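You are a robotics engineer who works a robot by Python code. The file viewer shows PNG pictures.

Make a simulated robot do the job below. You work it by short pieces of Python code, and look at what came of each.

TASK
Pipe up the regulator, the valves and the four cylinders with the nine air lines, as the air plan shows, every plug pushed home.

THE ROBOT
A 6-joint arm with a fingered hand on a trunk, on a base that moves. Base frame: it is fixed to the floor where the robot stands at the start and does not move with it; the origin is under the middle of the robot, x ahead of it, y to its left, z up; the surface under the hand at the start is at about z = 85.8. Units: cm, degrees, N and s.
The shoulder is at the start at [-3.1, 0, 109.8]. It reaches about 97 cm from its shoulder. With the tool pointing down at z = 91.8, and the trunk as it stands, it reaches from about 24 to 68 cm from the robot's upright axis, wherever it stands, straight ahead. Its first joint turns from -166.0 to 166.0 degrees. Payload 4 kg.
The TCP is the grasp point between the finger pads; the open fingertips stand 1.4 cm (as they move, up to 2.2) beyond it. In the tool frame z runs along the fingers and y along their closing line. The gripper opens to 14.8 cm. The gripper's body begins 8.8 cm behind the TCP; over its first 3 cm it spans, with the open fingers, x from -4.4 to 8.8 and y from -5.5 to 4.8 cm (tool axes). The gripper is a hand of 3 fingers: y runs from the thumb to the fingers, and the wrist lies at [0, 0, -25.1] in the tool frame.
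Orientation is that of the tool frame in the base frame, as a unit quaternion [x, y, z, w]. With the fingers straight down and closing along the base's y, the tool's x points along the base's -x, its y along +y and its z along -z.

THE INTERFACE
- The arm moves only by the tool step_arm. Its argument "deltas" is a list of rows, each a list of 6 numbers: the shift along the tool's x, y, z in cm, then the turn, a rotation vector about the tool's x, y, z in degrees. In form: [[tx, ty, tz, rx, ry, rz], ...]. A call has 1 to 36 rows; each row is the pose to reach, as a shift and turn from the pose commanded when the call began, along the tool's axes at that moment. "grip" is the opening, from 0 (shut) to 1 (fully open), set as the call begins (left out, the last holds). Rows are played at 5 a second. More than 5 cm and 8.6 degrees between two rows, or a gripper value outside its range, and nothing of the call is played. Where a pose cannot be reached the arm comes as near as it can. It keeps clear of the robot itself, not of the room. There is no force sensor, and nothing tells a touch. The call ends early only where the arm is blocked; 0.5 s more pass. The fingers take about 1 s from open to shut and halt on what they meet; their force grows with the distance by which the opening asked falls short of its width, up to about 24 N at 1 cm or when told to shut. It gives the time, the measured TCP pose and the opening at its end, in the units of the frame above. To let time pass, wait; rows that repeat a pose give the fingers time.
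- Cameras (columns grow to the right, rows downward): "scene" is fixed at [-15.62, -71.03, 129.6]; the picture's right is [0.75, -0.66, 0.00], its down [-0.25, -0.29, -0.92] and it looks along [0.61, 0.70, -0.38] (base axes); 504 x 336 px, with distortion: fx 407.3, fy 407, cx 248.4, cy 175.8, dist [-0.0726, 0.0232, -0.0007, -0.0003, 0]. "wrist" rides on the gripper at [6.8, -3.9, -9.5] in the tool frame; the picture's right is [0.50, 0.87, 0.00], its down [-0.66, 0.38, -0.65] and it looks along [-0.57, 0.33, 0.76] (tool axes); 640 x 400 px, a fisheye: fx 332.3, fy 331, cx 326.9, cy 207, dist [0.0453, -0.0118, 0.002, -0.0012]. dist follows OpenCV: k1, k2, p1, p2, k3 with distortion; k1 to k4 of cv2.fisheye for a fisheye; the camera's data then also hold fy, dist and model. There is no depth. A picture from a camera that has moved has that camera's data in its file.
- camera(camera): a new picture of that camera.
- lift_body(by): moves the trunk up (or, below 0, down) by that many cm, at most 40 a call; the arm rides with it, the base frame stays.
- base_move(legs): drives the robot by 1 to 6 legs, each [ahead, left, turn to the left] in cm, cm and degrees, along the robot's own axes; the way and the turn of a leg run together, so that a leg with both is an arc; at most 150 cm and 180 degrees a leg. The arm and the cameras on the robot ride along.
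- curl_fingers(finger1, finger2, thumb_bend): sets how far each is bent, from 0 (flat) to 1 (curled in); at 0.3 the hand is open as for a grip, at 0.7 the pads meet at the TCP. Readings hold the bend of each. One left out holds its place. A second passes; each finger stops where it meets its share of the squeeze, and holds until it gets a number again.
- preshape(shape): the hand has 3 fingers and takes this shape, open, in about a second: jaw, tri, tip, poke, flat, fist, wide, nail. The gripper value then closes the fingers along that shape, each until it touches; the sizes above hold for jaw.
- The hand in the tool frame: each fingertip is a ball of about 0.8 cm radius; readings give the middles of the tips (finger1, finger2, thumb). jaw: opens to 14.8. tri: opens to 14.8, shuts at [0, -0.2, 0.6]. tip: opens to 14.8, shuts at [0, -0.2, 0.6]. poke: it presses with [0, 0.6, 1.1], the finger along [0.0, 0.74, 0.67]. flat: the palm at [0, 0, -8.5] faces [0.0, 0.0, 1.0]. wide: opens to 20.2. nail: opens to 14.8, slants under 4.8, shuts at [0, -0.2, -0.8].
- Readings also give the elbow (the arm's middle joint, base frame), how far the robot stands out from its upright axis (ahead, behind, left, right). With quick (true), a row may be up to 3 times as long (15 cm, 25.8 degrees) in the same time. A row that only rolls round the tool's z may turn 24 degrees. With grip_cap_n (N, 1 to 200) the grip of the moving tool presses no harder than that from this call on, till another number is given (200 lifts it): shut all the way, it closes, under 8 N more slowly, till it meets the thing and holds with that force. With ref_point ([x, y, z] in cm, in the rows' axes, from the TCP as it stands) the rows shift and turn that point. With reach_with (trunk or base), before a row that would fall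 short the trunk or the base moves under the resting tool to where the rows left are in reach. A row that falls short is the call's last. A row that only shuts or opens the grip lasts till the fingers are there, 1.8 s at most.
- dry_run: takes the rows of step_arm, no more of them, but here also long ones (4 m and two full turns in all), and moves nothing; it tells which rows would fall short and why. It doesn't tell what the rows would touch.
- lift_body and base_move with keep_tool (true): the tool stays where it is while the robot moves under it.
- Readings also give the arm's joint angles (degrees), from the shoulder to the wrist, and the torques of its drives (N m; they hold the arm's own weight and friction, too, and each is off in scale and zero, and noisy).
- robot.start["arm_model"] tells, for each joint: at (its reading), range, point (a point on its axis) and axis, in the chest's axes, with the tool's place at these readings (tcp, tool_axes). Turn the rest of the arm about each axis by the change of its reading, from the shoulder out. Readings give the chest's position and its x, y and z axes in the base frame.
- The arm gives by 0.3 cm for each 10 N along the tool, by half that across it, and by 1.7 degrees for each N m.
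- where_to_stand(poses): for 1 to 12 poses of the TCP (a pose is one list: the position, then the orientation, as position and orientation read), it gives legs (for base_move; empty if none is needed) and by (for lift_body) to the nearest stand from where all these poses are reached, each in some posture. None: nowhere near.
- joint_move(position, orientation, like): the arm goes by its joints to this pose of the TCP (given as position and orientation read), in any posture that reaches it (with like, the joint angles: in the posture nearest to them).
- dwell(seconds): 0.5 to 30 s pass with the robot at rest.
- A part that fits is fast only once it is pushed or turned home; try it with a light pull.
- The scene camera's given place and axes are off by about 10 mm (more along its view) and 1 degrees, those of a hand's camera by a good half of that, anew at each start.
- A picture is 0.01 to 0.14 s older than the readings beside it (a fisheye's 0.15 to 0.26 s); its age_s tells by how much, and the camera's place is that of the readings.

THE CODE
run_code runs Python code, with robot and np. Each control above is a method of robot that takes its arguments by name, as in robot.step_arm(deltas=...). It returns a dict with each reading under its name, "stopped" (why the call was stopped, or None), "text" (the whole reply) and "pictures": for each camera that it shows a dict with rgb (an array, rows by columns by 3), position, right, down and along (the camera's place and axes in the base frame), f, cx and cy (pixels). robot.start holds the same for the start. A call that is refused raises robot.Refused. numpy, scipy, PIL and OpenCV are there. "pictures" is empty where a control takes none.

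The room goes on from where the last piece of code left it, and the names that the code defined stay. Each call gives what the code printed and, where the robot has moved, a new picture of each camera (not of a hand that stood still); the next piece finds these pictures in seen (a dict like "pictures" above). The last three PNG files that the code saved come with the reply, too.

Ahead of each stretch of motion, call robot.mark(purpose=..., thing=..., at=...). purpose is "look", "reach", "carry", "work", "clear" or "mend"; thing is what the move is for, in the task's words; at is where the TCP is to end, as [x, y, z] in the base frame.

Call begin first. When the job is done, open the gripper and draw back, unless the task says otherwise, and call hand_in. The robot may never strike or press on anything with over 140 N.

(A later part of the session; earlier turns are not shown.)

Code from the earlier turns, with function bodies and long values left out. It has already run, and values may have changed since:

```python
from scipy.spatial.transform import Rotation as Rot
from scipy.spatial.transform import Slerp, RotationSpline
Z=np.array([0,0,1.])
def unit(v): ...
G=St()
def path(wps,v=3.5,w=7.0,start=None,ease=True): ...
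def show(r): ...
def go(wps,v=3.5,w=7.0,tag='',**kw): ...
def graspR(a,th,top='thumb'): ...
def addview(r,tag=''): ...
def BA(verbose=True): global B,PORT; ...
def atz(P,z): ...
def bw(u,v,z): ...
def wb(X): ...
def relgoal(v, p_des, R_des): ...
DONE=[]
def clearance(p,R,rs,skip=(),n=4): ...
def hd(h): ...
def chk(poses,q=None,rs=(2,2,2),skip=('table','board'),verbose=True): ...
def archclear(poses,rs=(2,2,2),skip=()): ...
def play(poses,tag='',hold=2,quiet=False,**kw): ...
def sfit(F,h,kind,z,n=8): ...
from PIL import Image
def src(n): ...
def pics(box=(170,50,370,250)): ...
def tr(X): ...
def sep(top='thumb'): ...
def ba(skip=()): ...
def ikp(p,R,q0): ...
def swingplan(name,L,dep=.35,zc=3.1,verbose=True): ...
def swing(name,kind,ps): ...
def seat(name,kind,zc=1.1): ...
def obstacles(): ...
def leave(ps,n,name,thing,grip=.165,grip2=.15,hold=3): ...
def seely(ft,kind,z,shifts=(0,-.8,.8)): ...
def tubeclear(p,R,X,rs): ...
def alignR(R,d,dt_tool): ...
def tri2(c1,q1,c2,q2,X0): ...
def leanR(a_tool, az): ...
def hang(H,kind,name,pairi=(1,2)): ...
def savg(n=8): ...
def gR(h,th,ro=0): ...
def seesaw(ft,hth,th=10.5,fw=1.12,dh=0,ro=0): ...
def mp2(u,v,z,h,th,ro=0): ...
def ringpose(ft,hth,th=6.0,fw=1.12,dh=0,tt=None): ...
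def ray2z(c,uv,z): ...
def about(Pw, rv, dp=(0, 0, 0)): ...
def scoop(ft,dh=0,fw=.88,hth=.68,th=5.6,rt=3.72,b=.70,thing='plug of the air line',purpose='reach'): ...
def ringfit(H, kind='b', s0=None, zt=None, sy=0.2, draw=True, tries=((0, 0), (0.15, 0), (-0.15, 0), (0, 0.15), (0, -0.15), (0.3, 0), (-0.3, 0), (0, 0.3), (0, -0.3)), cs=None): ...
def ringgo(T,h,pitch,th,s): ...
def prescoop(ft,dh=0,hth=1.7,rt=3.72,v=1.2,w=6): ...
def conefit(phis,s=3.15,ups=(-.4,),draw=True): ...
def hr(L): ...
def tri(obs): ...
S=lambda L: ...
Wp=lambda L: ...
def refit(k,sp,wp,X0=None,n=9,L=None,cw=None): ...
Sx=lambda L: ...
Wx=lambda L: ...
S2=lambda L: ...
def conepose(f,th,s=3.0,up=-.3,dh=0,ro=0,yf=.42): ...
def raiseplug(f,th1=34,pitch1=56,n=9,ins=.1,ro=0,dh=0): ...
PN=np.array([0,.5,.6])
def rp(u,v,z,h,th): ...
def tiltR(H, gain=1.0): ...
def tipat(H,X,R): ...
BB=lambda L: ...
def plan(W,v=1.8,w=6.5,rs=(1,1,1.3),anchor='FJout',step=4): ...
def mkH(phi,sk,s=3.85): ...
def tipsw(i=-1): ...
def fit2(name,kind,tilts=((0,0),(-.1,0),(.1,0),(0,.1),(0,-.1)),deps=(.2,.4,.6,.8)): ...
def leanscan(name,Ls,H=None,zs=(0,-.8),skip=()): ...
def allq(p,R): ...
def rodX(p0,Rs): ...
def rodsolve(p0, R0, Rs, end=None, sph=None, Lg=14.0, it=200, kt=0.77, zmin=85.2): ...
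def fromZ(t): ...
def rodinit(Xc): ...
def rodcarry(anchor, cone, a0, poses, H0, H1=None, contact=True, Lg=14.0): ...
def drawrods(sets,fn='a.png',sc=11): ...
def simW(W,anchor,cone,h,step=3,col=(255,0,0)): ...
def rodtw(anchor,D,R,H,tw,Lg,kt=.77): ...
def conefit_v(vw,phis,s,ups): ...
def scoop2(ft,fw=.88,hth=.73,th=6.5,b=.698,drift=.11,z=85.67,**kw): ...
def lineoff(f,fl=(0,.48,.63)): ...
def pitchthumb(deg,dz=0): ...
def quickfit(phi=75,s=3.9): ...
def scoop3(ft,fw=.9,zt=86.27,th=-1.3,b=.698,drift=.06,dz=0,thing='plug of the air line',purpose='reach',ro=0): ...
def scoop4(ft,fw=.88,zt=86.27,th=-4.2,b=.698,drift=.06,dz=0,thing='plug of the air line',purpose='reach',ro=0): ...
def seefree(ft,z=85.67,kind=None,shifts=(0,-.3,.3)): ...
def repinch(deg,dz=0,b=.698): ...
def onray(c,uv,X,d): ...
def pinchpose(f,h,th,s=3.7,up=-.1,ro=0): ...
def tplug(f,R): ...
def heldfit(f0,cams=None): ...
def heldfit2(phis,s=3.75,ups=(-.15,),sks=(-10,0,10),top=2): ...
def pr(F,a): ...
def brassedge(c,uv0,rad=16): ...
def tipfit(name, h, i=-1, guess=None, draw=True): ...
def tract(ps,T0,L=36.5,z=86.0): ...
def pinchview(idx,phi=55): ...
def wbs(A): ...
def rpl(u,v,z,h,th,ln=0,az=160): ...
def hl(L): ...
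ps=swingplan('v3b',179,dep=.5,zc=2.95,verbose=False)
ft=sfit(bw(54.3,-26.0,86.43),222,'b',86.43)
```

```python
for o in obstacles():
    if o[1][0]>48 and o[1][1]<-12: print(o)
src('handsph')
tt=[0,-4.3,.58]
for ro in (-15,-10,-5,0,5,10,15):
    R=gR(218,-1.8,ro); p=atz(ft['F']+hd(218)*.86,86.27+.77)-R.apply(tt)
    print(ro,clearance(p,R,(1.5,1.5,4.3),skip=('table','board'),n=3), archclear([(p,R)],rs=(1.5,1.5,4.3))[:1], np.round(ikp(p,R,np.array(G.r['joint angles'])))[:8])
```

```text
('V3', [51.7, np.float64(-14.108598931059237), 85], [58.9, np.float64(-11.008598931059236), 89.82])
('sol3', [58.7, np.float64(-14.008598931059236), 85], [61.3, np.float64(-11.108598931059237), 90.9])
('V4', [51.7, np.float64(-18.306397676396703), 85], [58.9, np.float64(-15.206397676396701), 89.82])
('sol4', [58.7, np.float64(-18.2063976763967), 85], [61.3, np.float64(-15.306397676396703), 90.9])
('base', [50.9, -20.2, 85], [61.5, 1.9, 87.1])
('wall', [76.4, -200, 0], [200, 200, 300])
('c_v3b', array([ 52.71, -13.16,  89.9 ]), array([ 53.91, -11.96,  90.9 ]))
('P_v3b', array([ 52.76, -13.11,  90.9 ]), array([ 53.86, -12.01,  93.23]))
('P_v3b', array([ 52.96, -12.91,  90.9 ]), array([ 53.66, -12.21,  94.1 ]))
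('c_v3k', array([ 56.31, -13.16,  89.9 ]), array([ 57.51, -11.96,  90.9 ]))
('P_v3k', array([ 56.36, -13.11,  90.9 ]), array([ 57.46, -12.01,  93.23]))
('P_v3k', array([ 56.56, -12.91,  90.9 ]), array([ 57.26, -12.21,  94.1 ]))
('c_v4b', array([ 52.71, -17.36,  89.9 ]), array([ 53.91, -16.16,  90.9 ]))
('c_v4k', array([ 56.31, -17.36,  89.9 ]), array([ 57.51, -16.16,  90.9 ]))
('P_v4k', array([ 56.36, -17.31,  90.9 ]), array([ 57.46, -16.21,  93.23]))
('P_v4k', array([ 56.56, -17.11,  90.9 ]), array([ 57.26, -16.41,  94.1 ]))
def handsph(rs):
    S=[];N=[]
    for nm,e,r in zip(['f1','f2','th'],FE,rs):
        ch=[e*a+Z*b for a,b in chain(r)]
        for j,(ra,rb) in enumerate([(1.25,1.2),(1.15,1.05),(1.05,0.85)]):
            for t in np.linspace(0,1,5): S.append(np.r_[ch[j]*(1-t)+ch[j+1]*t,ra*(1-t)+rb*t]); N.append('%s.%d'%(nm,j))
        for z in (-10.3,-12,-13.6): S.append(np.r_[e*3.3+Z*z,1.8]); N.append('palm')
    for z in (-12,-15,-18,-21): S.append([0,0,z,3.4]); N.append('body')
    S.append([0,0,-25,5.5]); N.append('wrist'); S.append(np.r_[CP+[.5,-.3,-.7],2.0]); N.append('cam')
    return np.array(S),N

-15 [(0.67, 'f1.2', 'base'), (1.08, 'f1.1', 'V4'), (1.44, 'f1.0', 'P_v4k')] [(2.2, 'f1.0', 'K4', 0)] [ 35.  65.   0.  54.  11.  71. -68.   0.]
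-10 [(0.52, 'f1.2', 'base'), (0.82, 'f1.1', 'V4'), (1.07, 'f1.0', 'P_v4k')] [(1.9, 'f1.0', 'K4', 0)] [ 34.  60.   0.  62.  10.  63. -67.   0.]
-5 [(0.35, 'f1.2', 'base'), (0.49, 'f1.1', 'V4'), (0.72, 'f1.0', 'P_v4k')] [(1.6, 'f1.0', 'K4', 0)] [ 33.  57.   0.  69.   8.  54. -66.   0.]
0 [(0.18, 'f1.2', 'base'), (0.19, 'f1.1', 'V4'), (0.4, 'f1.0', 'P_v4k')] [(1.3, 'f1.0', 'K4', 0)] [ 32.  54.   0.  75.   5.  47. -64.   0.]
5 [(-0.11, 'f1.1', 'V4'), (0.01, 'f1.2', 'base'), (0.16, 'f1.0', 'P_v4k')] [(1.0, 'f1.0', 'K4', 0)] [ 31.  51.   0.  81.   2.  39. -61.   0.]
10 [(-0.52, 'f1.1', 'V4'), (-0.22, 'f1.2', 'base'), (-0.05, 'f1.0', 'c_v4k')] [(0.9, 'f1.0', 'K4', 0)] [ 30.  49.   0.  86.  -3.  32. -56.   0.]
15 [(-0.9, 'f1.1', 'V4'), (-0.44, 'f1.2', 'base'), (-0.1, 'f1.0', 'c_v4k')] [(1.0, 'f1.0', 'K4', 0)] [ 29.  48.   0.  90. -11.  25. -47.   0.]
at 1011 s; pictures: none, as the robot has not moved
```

```python
def ringp(ft,hth,th=-2,fw=.9,ro=0,tt=None):
    a=unit(atz(ft['a'],0)); R=Rot.from_rotvec(a*np.radians(ro))*graspR(a,th); t=np.array(G.views[-1]['tips'][2] if tt is None else tt,float); t[0]=0
    return ft['F']+a*fw+Z*hth-R.apply(t),R
g=ringp(ft,3,ro=-4,tt=tt)
p0=G.p.copy(); R0=G.R
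Rm=Slerp([0,1],Rot.concatenate([R0,g[1]]))
up=[(p0+Z*.05,R0)]*2+path([(atz(p0,97),R0),(atz(p0+bw(-.5,-.8,0),102.5),Rm(.05))],v=2.2,w=6,start=(p0,R0),ease=False)
rest=path([(atz(g[0]+bw(-1.5,2.5,0),103),Rm(.6)),(atz(g[0]+bw(0,-.7,0),96),g[1]),g],v=2.8,w=7,start=up[-1])
ps=up+rest
chk(ps,rs=(1.9,1.9,1.9),skip=('table','board','c_v3b','P_v3b'))
for j,(p,R) in enumerate(ps): print(j,wb(p),clearance(p,R,(1.9,1.9,1.9),skip=('c_v3b','P_v3b'),n=1),archclear([(p,R)],rs=(1.9,1.9,1.9))[:1])
```

```text
rows 17 end q [ 33.  54.   0.  71.   7.  55. -65.] min margin [130.  64.  99.  55. 157.  52. 106.] min q6 44 max step 9 err 0.01 clear ((0.57, 'f1.0', 'P_v4k'), 16)
0 [ 53.16 -12.57  93.64] [(0.57, 'f1.1', 'P_v2b')] [(-0.9, 'f1.2', 'K3', 0)]
1 [ 53.16 -12.57  93.64] [(0.57, 'f1.1', 'P_v2b')] [(-0.9, 'f1.2', 'K3', 0)]
2 [ 53.16 -12.57  95.39] [(1.33, 'f1.2', 'P_v2b')] [(-0.1, 'f1.2', 'K3', 0)]
3 [ 53.16 -12.57  97.19] [(2.53, 'f1.2', 'P_v2b')] [(0.7, 'f1.2', 'K3', 0)]
4 [ 53.08 -12.7   98.99] [(4.05, 'f1.2', 'P_v2b')] [(1.7, 'f1.2', 'K3', 0)]
5 [ 52.9  -12.99 100.76] [(5.75, 'f1.2', 'P_v2b')] [(3.0, 'f1.2', 'K3', 0)]
6 [ 52.66 -13.37 102.5 ] [(7.51, 'f1.2', 'P_v2b')] [(4.5, 'f1.2', 'K3', 0)]
7 [ 53.11 -14.7  102.68] [(7.47, 'f2.2', 'P_v4k')] [(4.5, 'f1.2', 'K3', 0)]
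8 [ 53.95 -17.13 102.91] [(7.57, 'f2.2', 'P_v4k')] [(5.2, 'f1.2', 'K3', 0)]
9 [ 54.74 -19.31 102.99] [(7.62, 'f1.2', 'P_v4k')] [(5.4, 'f1.2', 'K4', 0)]
10 [ 55.42 -21.01 102.98] [(7.8, 'f1.2', 'P_v4k')] [(6.0, 'f1.2', 'K4', 0)]
11 [ 56.11 -22.59 101.26] [(6.72, 'f1.2', 'P_v4k')] [(5.4, 'f1.2', 'K4', 0)]
12 [ 56.55 -23.54  98.91] [(5.38, 'f1.2', 'P_v4k')] [(4.4, 'f1.1', 'K4', 0)]
13 [ 56.82 -24.03  96.4 ] [(3.88, 'f1.1', 'P_v4k')] [(3.4, 'f1.1', 'K4', 0)]
14 [ 56.9  -23.99  93.83] [(2.54, 'f1.1', 'P_v4k')] [(2.4, 'f1.1', 'K4', 0)]
15 [ 56.89 -23.66  91.27] [(1.28, 'f1.1', 'P_v4k')] [(1.2, 'f1.0', 'K4', 0)]
16 [ 56.84 -23.34  90.16] [(0.57, 'f1.0', 'P_v4k')] [(0.8, 'f1.0', 'K4', 0)]
at 1011 s; pictures: none, as the robot has not moved
```

```python
up=[(p0+Z*.05,R0)]*2+path([(atz(p0,96.5),R0),(atz(p0+bw(-.6,-.2,0),103.5),Rm(.3))],v=2.2,w=6,start=(p0,R0),ease=False)
g=ringp(ft,3.4,ro=-5,tt=tt)
rest=path([(atz(g[0]+bw(-1.8,2.0,0),104),Rm(.75)),(atz(g[0]+bw(0,-.8,0),96),g[1]),g],v=2.8,w=7,start=up[-1])
ps=up+rest
r=leave(ps,len(up),'v3b','free plug of the third blue air line',grip=.17,grip2=.14,hold=1)
r=robot.curl_fingers(finger1=.665,finger2=.665,thumb_bend=.513); G.r=r; addview(r,'hover'); show(r)
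ba(); f1=seely(ft,'b',86.43)
pics((270,110,420,260))
```

```text
t 1016.5 pos [52.16, -32.22, 90.59] err [-0.03  0.25  0.03] rot err [ 0.05  0.18 -0.12] gap 2.15 stopped None
  tips [[1.55, 0.95, 0.64], [-1.64, 0.84, 0.63], [-0.01, -1.9, 0.6]] bend [0.65, 0.65, 0.64] 
  q [33.1, 54.2, 0.0, 69.4, 7.8, 56.7, -65.5] tau [0.64, -25.01, -0.46, -6.0, 0.04, -0.02, 0.0]
t 1017.4 pos [52.17, -32.22, 90.61] err [-0.02  0.25  0.05] rot err [ 0.05  0.18 -0.12] gap 3.77 stopped None
  tips [[1.35, 0.8, 0.59], [-1.31, 0.78, 0.62], [0.01, -4.29, 0.55]] bend [0.66, 0.66, 0.51] 
  q [33.1, 54.2, 0.0, 69.4, 7.8, 56.7, -65.5] tau [1.27, -25.12, 0.04, -6.39, 0.0, 0.03, 0.07]
lying [ 53.65 -25.79  86.43] heading -145.1 phi 91.6 skew 2.6 | along -4.91 up 3.52 side -0.79 n [33] rms 0.23
at 1017 s; pictures: scene, wrist, a.png, w.png, s.png
```

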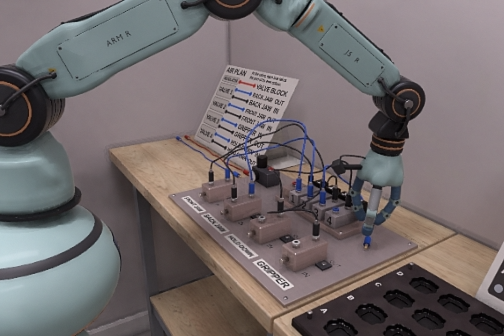

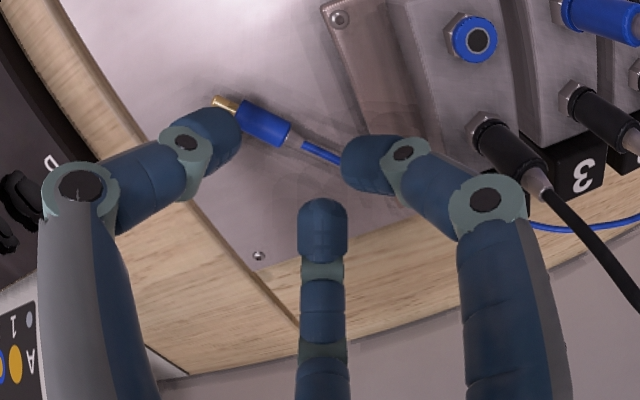

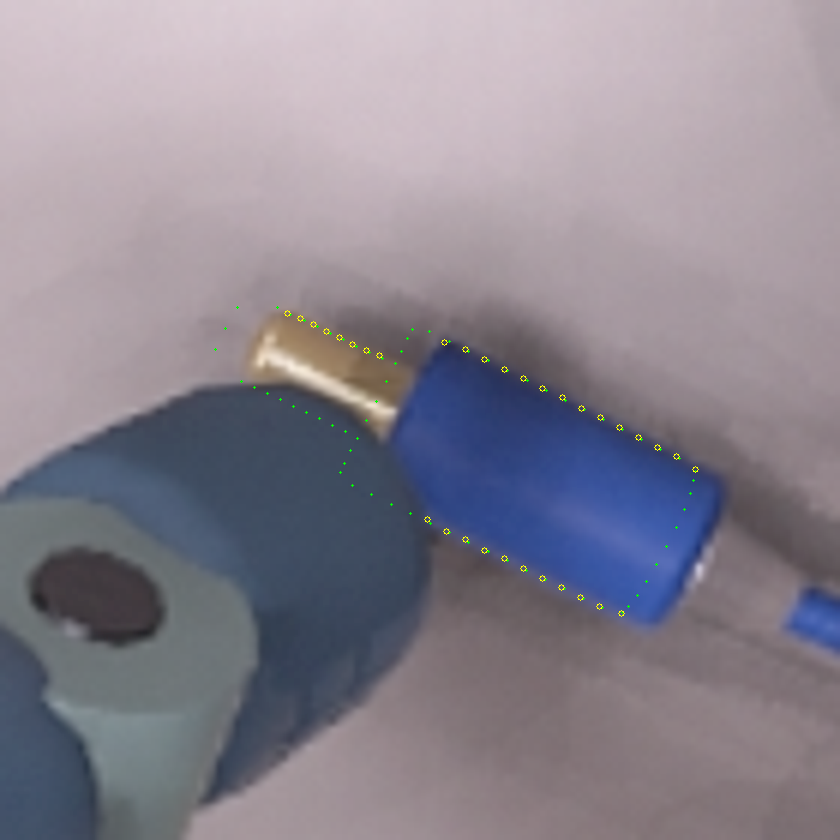

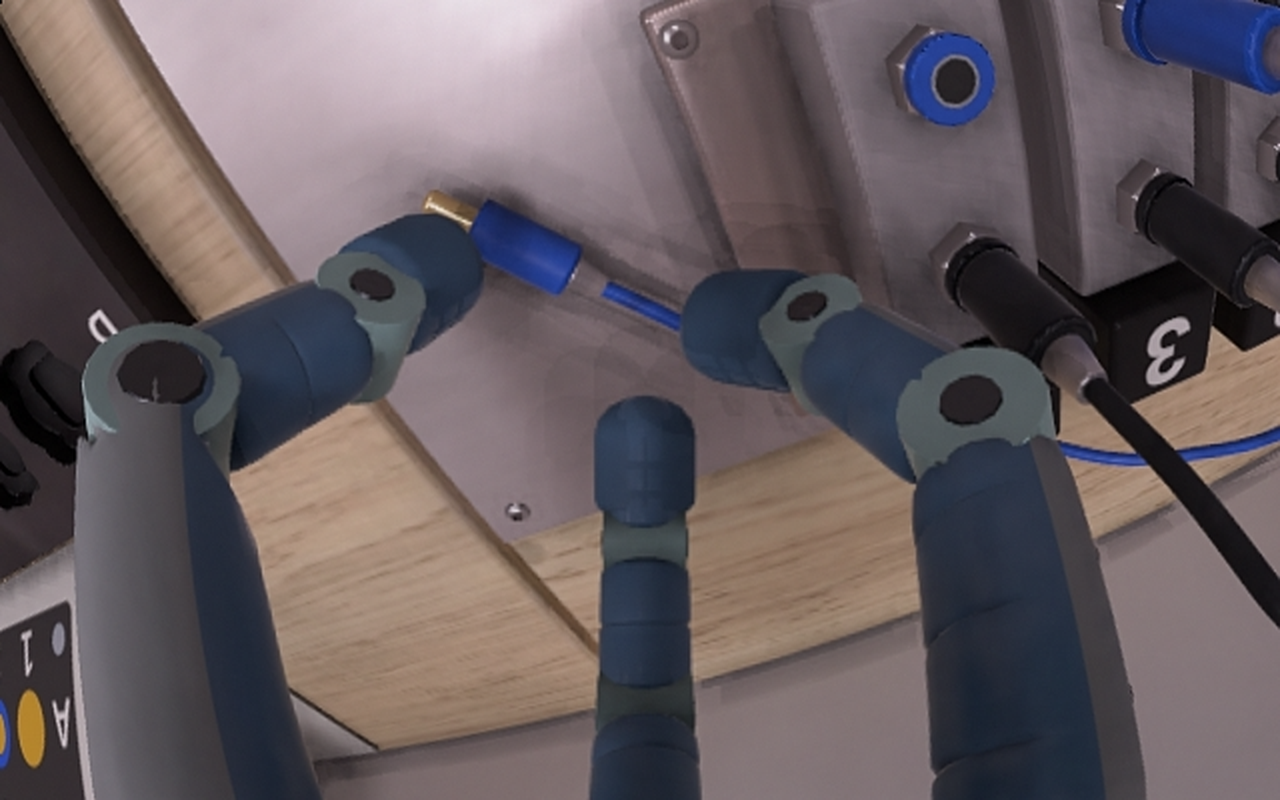

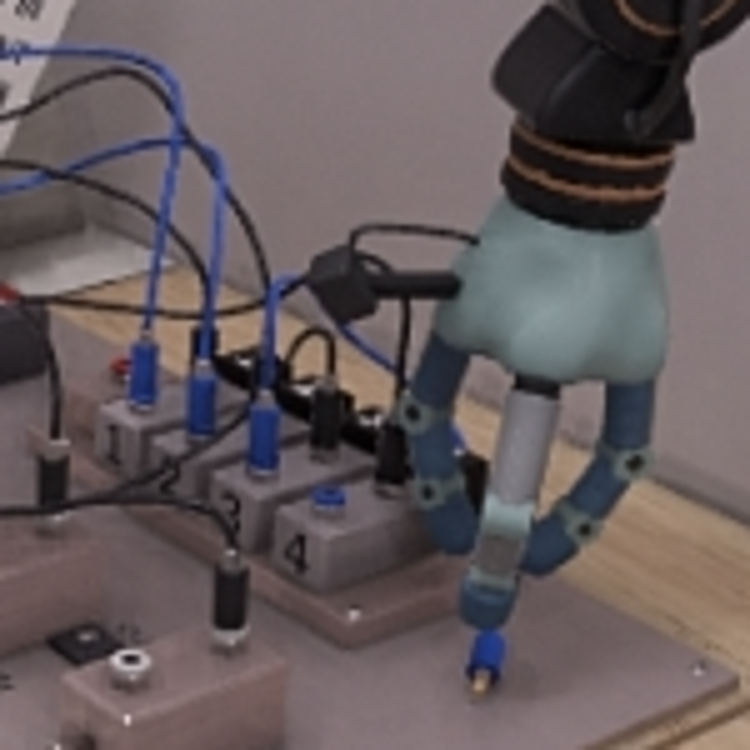

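```python
f1=seely(f1,'b',86.43,(-.25,-.35,-.45))
```

```text
lying [ 53.83 -25.65  86.46] heading -145.3 phi 92.1 skew 2.9 | along -4.64 up 3.54 side -0.79 n [48] rms 0.31
at 1017 s; pictures: a.png
```

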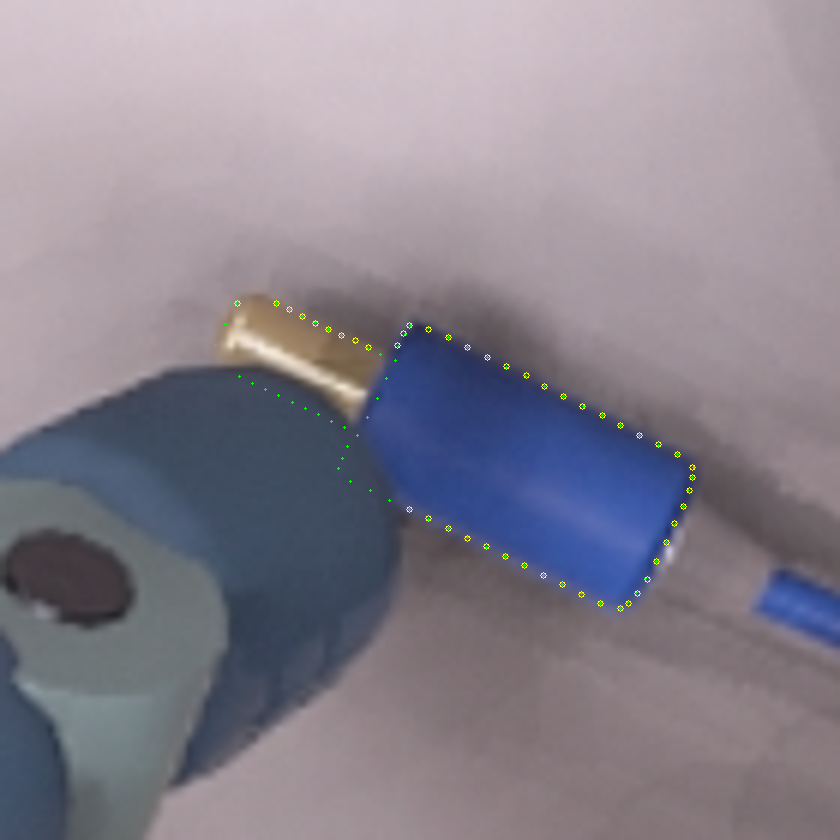

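```python
g0=ringp(f1,1.6,th=-2,fw=.9,ro=-3); g=relgoal(G.views[-1],*g0)
R=gR(214.7,-1.8,-3); p=atz(f1['F']+hd(214.7)*.86,86.27+.77)-R.apply(tt); print(clearance(p,R,(1.5,1.5,4.3),skip=('table','board'),n=3))
robot.mark(purpose='reach',thing='free plug of the third blue air line',at=g[0].tolist())
r=go([g],v=1.0,w=4,tag='hover2')
ba(); f2=seely(f1,'b',86.43,(0,-.2,.2))
pics((270,110,420,260))
```

```text
[(0.55, 'f1.2', 'base'), (0.76, 'f1.1', 'V4'), (0.99, 'f1.0', 'P_v4k')]
t 1018.5 pos [51.87, -32.96, 88.63] err [-0.03  0.08 -0.1 ] rot err [0.18 0.37 0.18] gap 3.8 stopped None
  tips [[1.35, 0.8, 0.59], [-1.31, 0.78, 0.62], [0.01, -4.29, 0.55]] bend [0.66, 0.66, 0.51] 
  q [33.2, 54.8, 0.0, 71.7, 7.1, 51.8, -63.0] tau [1.01, -25.54, -0.08, -6.14, -0.03, -0.04, 0.02]
lying [ 53.82 -25.61  86.46] heading -145.8 phi 92.3 skew 0.8 | along -4.16 up 1.69 side -0.03 n [52] rms 0.32
at 1019 s; pictures: scene, wrist, a.png, w.png, s.png
```

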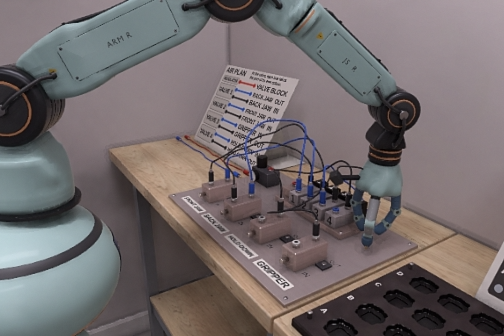

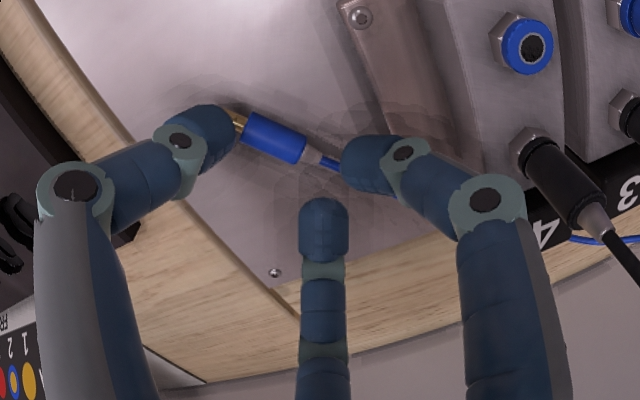

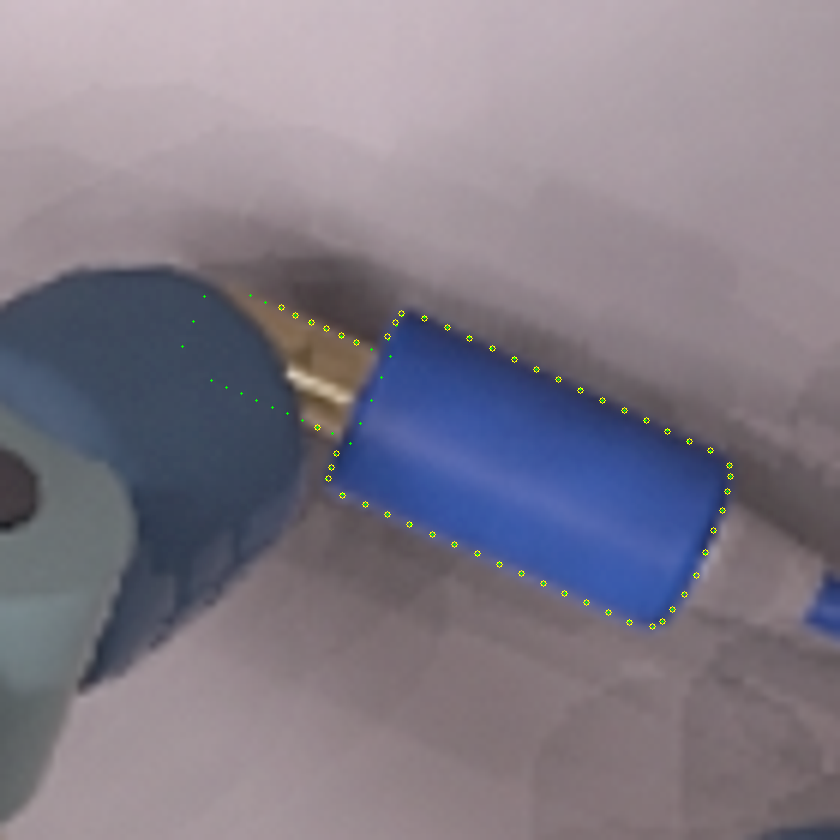

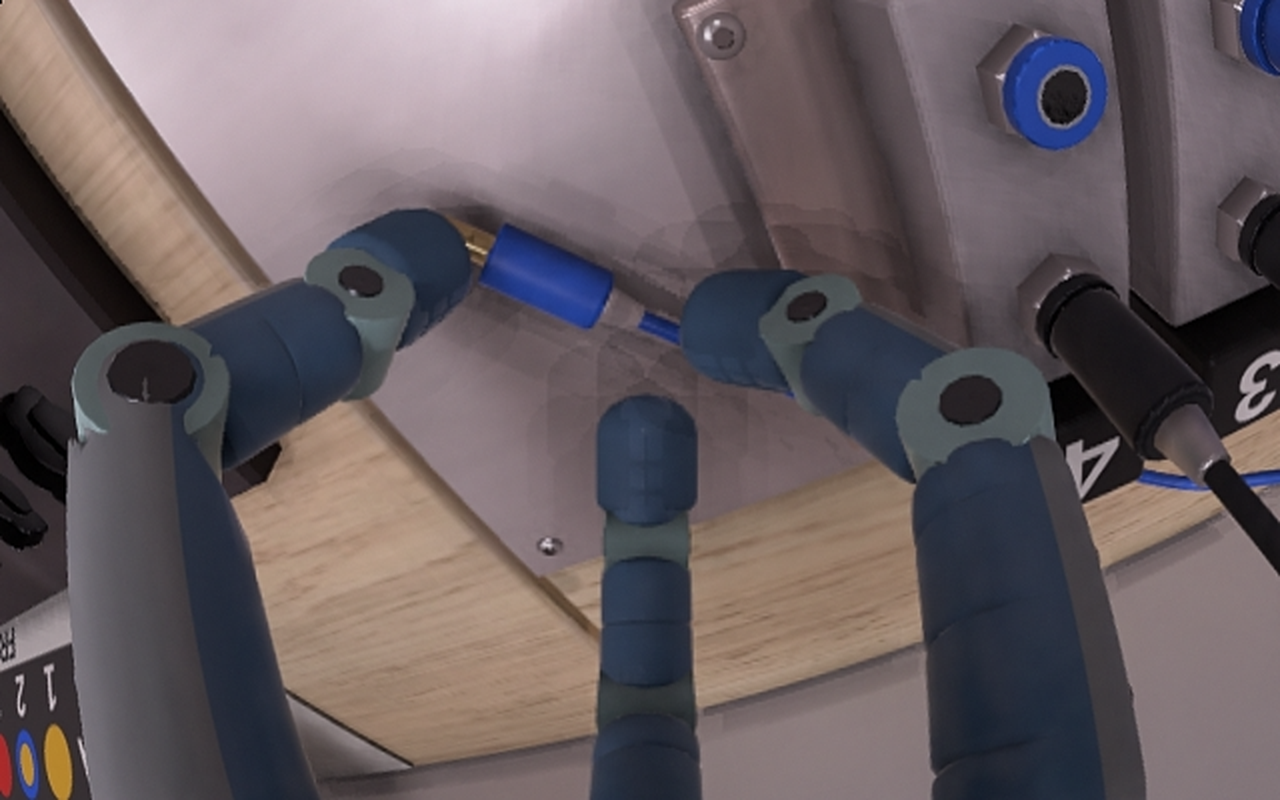

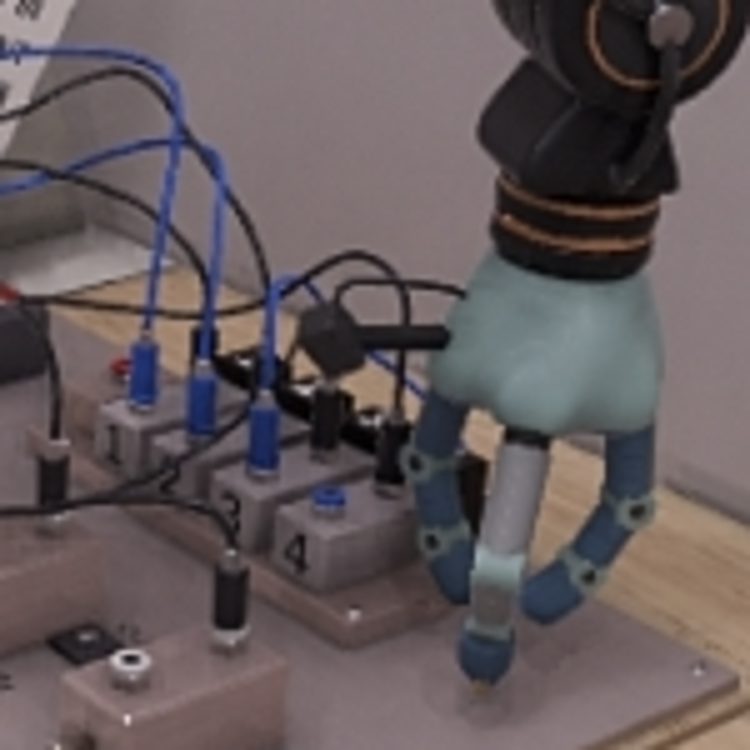

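```python
fc=scoop4(f2,fw=.92,th=-1.8,b=.70,dz=.78,ro=-2.5,thing='free plug of the third blue air line')
```

```text
t 1020.7 pos [51.74, -32.75, 87.82] err [-0.06  0.18  0.04] rot err [ 0.15  0.31 -0.15] gap 3.42 stopped None
  tips [[0.93, 0.53, 0.72], [-0.87, 0.53, 0.6], [0.01, -4.43, 0.58]] bend [0.69, 0.69, 0.51] 
  q [33.1, 55.1, 0.0, 72.6, 7.1, 50.1, -62.1] tau [1.55, -24.15, -0.05, -5.55, -0.03, 0.01, 0.02]
sep 1.8 [87.18 87.22 87.11]
phi 73.2 skew -2.4 | along -3.90 up -0.34 side -0.00 n [47] rms 0.40 axis pt [-0.01 -0.43  0.59]
at 1021 s; pictures: scene, wrist, a.png
```

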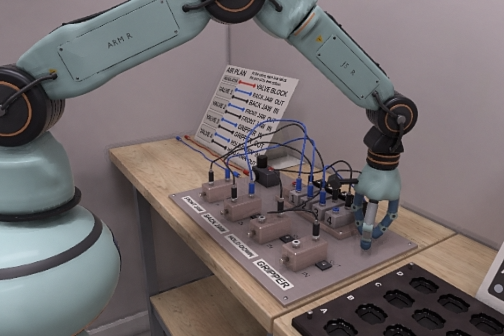

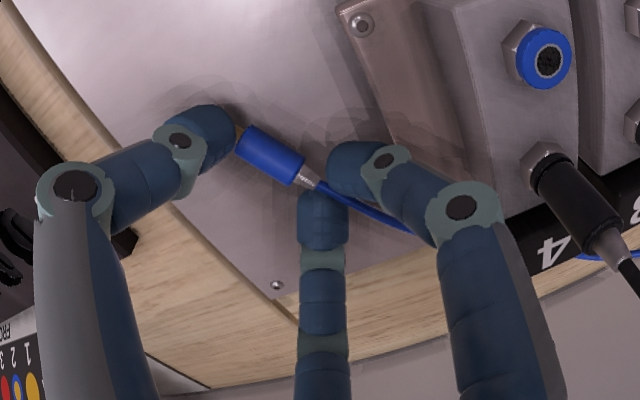

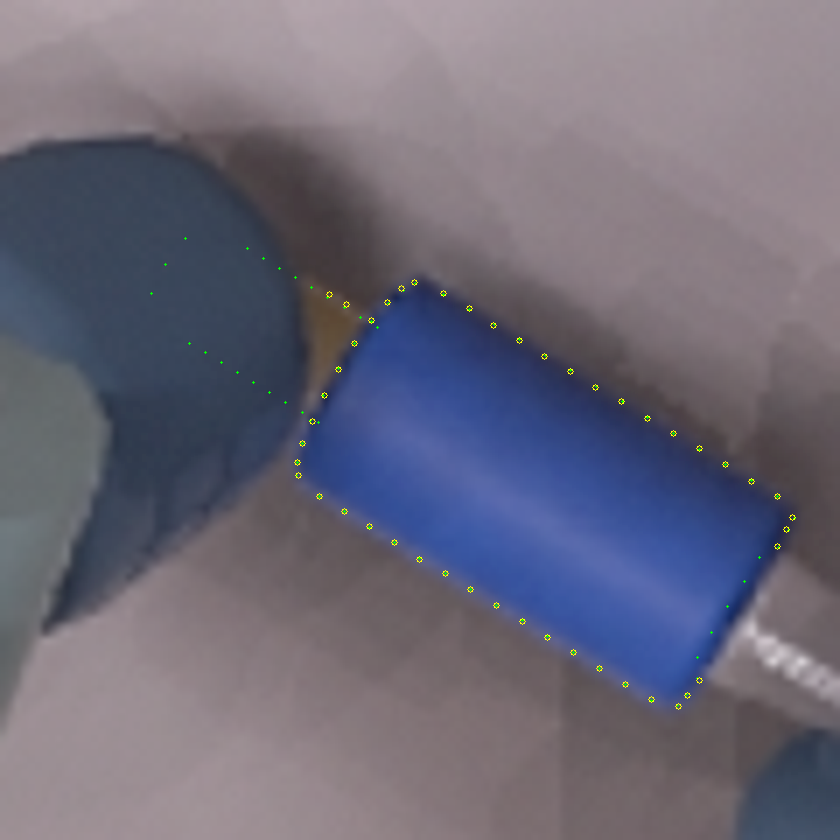

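```python
g=(G.p+bw(-.2,-.5,4.5),G.R)
robot.mark(purpose='carry',thing='free plug of the third blue air line',at=g[0].tolist())
r=go([g],v=1.2,tag='lift',hold=1)
r=robot.curl_fingers(thumb_bend=.635); r=robot.curl_fingers(thumb_bend=.668); G.r=r; addview(r,'thumb'); show(r); print(sep())
Hh=heldfit2([45,55,65],s=3.9,ups=(-.2,),sks=(-8,0,8))
Image.open('a.png').save('b.png')
pinchview([453,-1])
```

```text
t 1022.2 pos [51.4, -33.21, 92.28] err [-0.12  0.18  0.  ] rot err [ 0.18  0.15 -0.15] gap 3.33 stopped None
  tips [[0.93, 0.53, 0.72], [-0.97, 0.44, 0.55], [-0.03, -4.33, 0.59]] bend [0.69, 0.69, 0.51] 
  q [33.8, 50.8, 0.0, 73.3, 6.9, 53.6, -62.3] tau [1.37, -23.65, -0.11, -6.38, -0.07, 0.08, 0.02]
t 1024.7 pos [51.4, -33.21, 92.25] err [-0.12  0.18 -0.03] rot err [ 0.18  0.15 -0.15] gap 1.21 stopped None
  tips [[0.93, 0.53, 0.72], [-0.91, 0.42, 0.71], [-0.01, -2.01, 0.58]] bend [0.68, 0.69, 0.63] 
  q [33.8, 50.9, 0.0, 73.2, 6.9, 53.7, -62.3] tau [1.22, -24.43, -0.16, -6.59, -0.04, 0.05, 0.03]
1.84
phi 35.0 skew 3.8 | along -3.77 up -0.34 side 0.03 n [41] rms 0.26
phi 35.1 skew 3.9 | along -3.77 up -0.34 side 0.03 n [41] rms 0.26
at 1025 s; pictures: scene, wrist, b.png, a.png
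```

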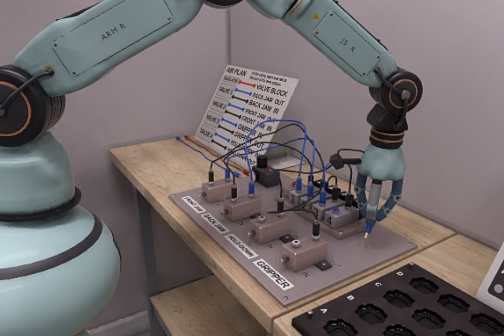

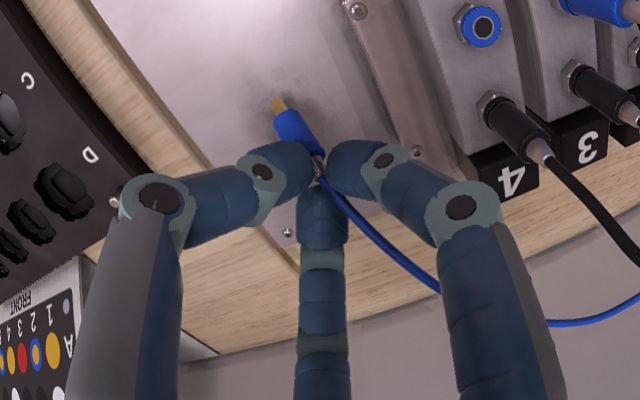

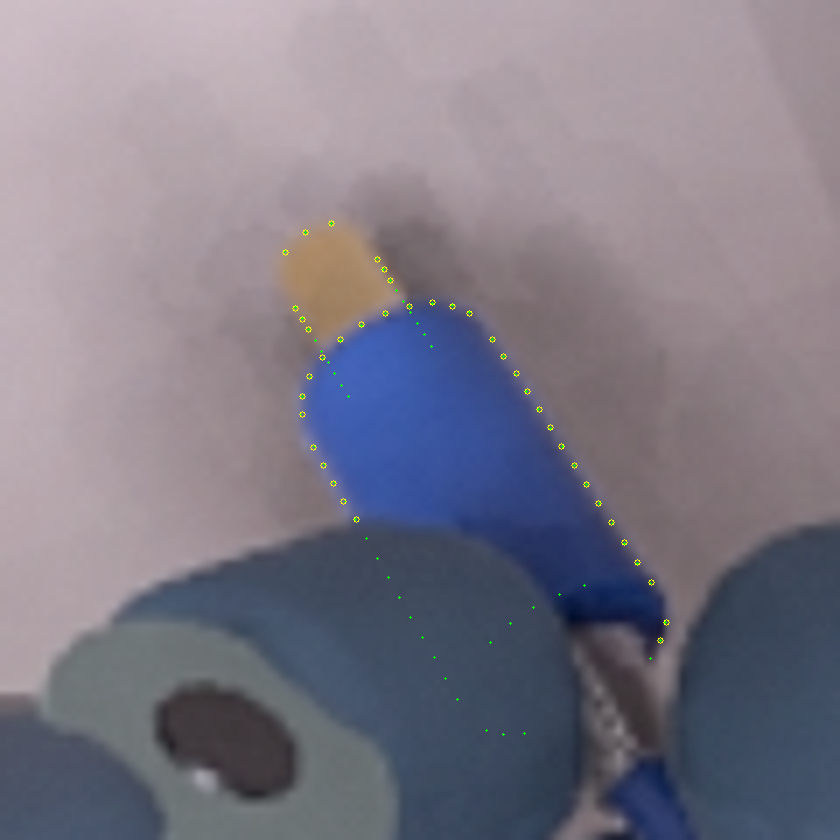

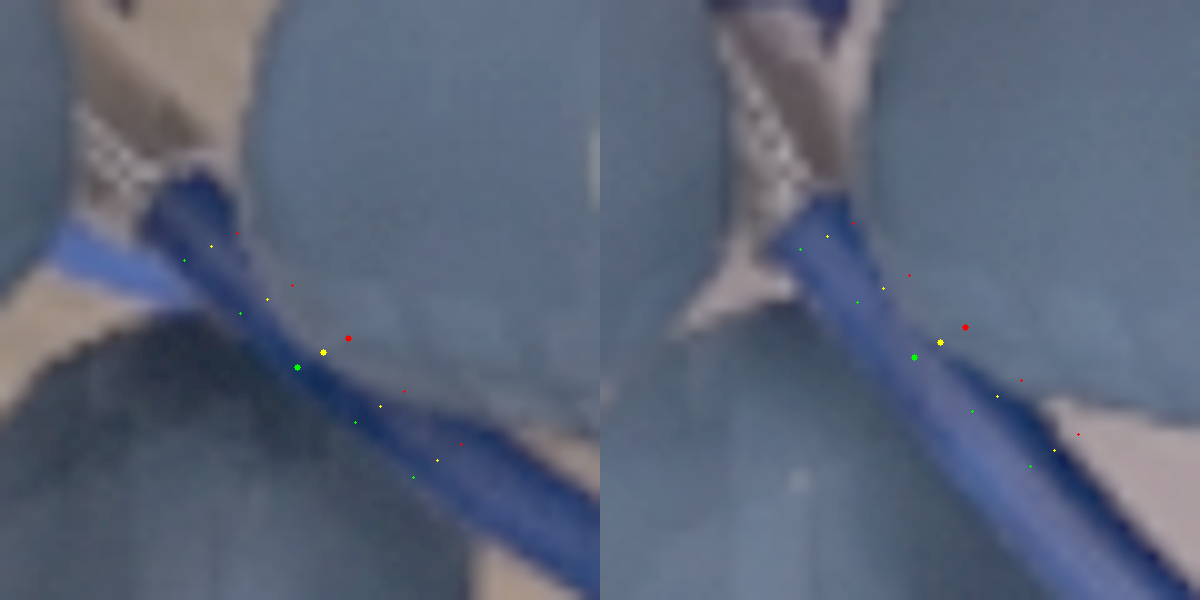

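```python
r=robot.curl_fingers(finger1=.704,finger2=.704); G.r=r; addview(r,'thumb'); show(r); print(sep())
Hh=heldfit2([30,38,46],s=3.8,ups=(-.3,),sks=(-4,4))
Image.open('a.png').save('b.png')
pinchview([-2,-1])
leanscan('GRin',[200,215,230,245,260],H=Hh)
```

```text
t 1025.6 pos [51.4, -33.21, 92.25] err [-0.12  0.18 -0.03] rot err [ 0.18  0.15 -0.15] gap 0.73 stopped None
  tips [[0.93, 0.53, 0.72], [-0.91, 0.42, 0.71], [-0.02, -1.57, 0.61]] bend [0.68, 0.69, 0.66] 
  q [33.8, 50.9, 0.0, 73.2, 6.9, 53.7, -62.3] tau [1.01, -24.59, 0.08, -6.05, -0.03, 0.0, 0.05]
1.84
phi 36.6 skew 3.1 | along -3.78 up -0.31 side 0.03 n [40] rms 0.21
phi 36.5 skew 3.1 | along -3.78 up -0.31 side 0.03 n [40] rms 0.21
200 [  59.   27.    0.  131.   84.   38. -151.] [(2.78, 'th.2', 'GR'), (2.79, 'f2.2', 'P_GRout')] [(1.6, 'f1.2', 'K3'), (9.3, 'f1.1', 'K4'), (18.5, 'f1.0', 'K1')]
215 [  60.   30.    0.  123.   67.   44. -149.] [(2.46, 'f2.2', 'P_GRout'), (2.78, 'th.2', 'GR')] [(2.1, 'f2.2', 'K3'), (9.9, 'f1.1', 'K4'), (19.1, 'f1.1', 'K1')]
230 [  60.   34.    0.  115.   54.   52. -149.] [(2.13, 'f2.2', 'P_GRout'), (2.77, 'th.2', 'GR')] [(1.6, 'f2.2', 'K3'), (10.5, 'f1.2', 'K4'), (19.6, 'f1.1', 'K1')]
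245 [  58.   37.    0.  107.   44.   59. -151.] [(1.9, 'f2.2', 'P_GRout'), (2.78, 'th.2', 'GR')] [(1.1, 'f2.1', 'K3'), (10.9, 'f2.2', 'K4'), (19.6, 'f2.1', 'B2')]
260 [  56.   41.    0.   99.   35.   67. -155.] [(1.84, 'f2.2', 'P_GRout'), (2.78, 'th.2', 'GR')] [(0.5, 'f2.1', 'K3'), (10.4, 'f2.1', 'K4'), (19.0, 'f2.1', 'B2')]
at 1026 s; pictures: scene, wrist, b.png, a.png
```

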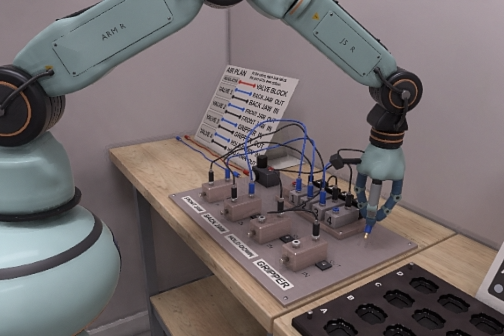

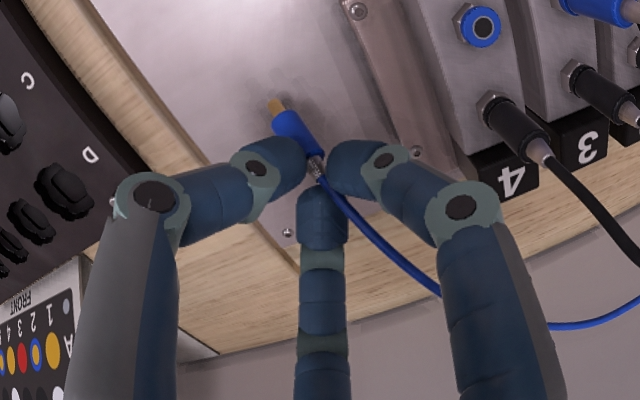

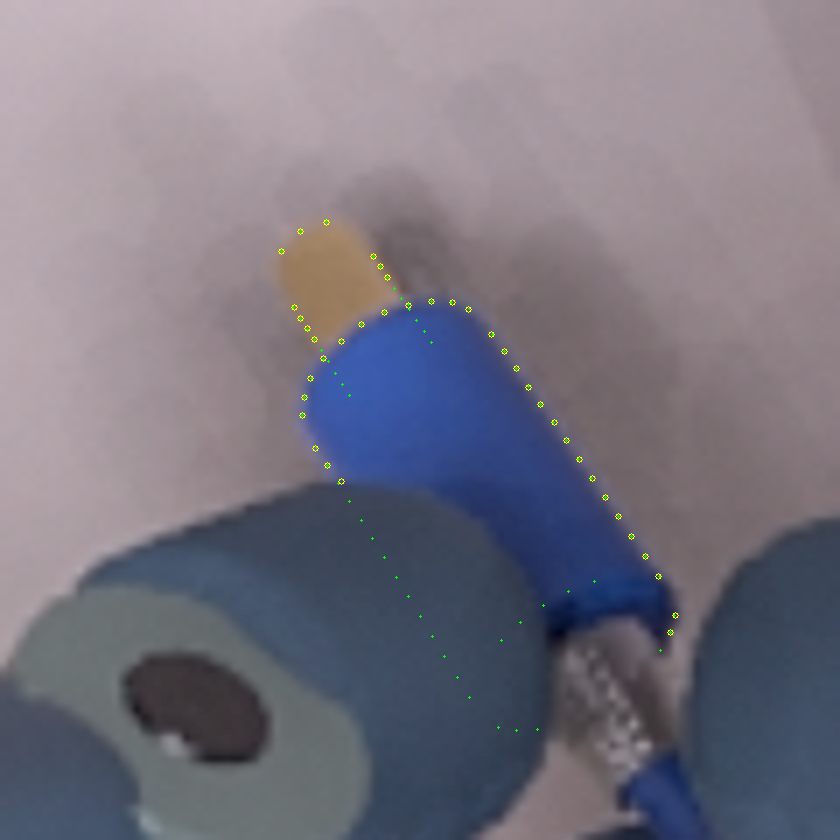

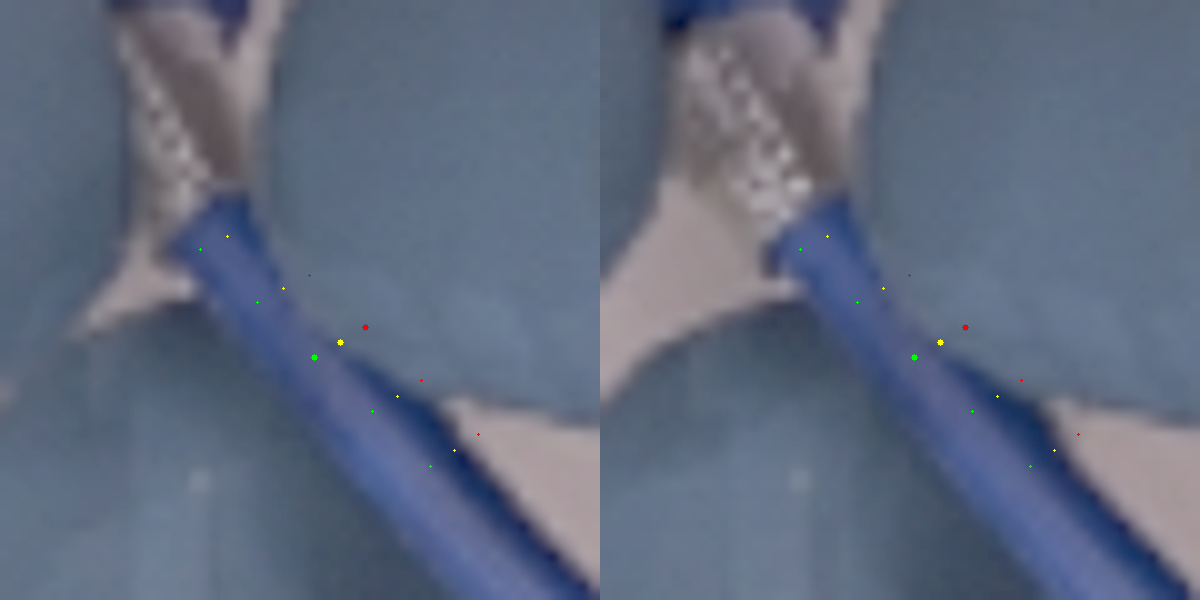

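```python
Hc=Hh
W=[(56.5,-24,99,218,-2,0),(56,-24,108,228,0,4),(54,-23,118,240,5,6),(49,-22,122.5,245,5,4),(43,-22.5,120,240,-5,0)]
ps=path(hl(W),v=2.0,w=5); Q=chk(ps,rs=(1,1,1.3)); print(max(np.linalg.norm(p+R.apply(PN)-PORT['v3b']-Z*3.2) for p,R in ps))
robot.mark(purpose='carry',thing='third blue air line, plug for GRIPPER IN',at=ps[-1][0].tolist())
r=play(ps,'B3top')
print(sep()); pinchview([-2,-1]); pics((230,30,480,300))
```

```text
rows 22 end q [ 42.  14.   0.  88.   8.  75. -94.] min margin [122.  68.  99.  59. 156.  37.  78.] min q6 54 max step 4 err 0.01 clear ((3.03, 'f1.1', 'P_v4k'), 0)
30.389440983012843
t 1030.5 pos [38.36, -29.56, 120.67] err [0.04 0.19 0.12] rot err [-0.15  0.28 -0.21] gap 0.71 stopped None
  tips [[0.93, 0.53, 0.72], [-0.91, 0.42, 0.71], [-0.02, -1.57, 0.61]] bend [0.68, 0.69, 0.66] 
  q [41.3, 13.9, 0.0, 88.5, 7.9, 74.7, -93.4] tau [0.33, -15.12, -0.21, -7.68, -0.05, 0.06, 0.06]
1.84
at 1031 s; pictures: scene, wrist, a.png, w.png, s.png
```

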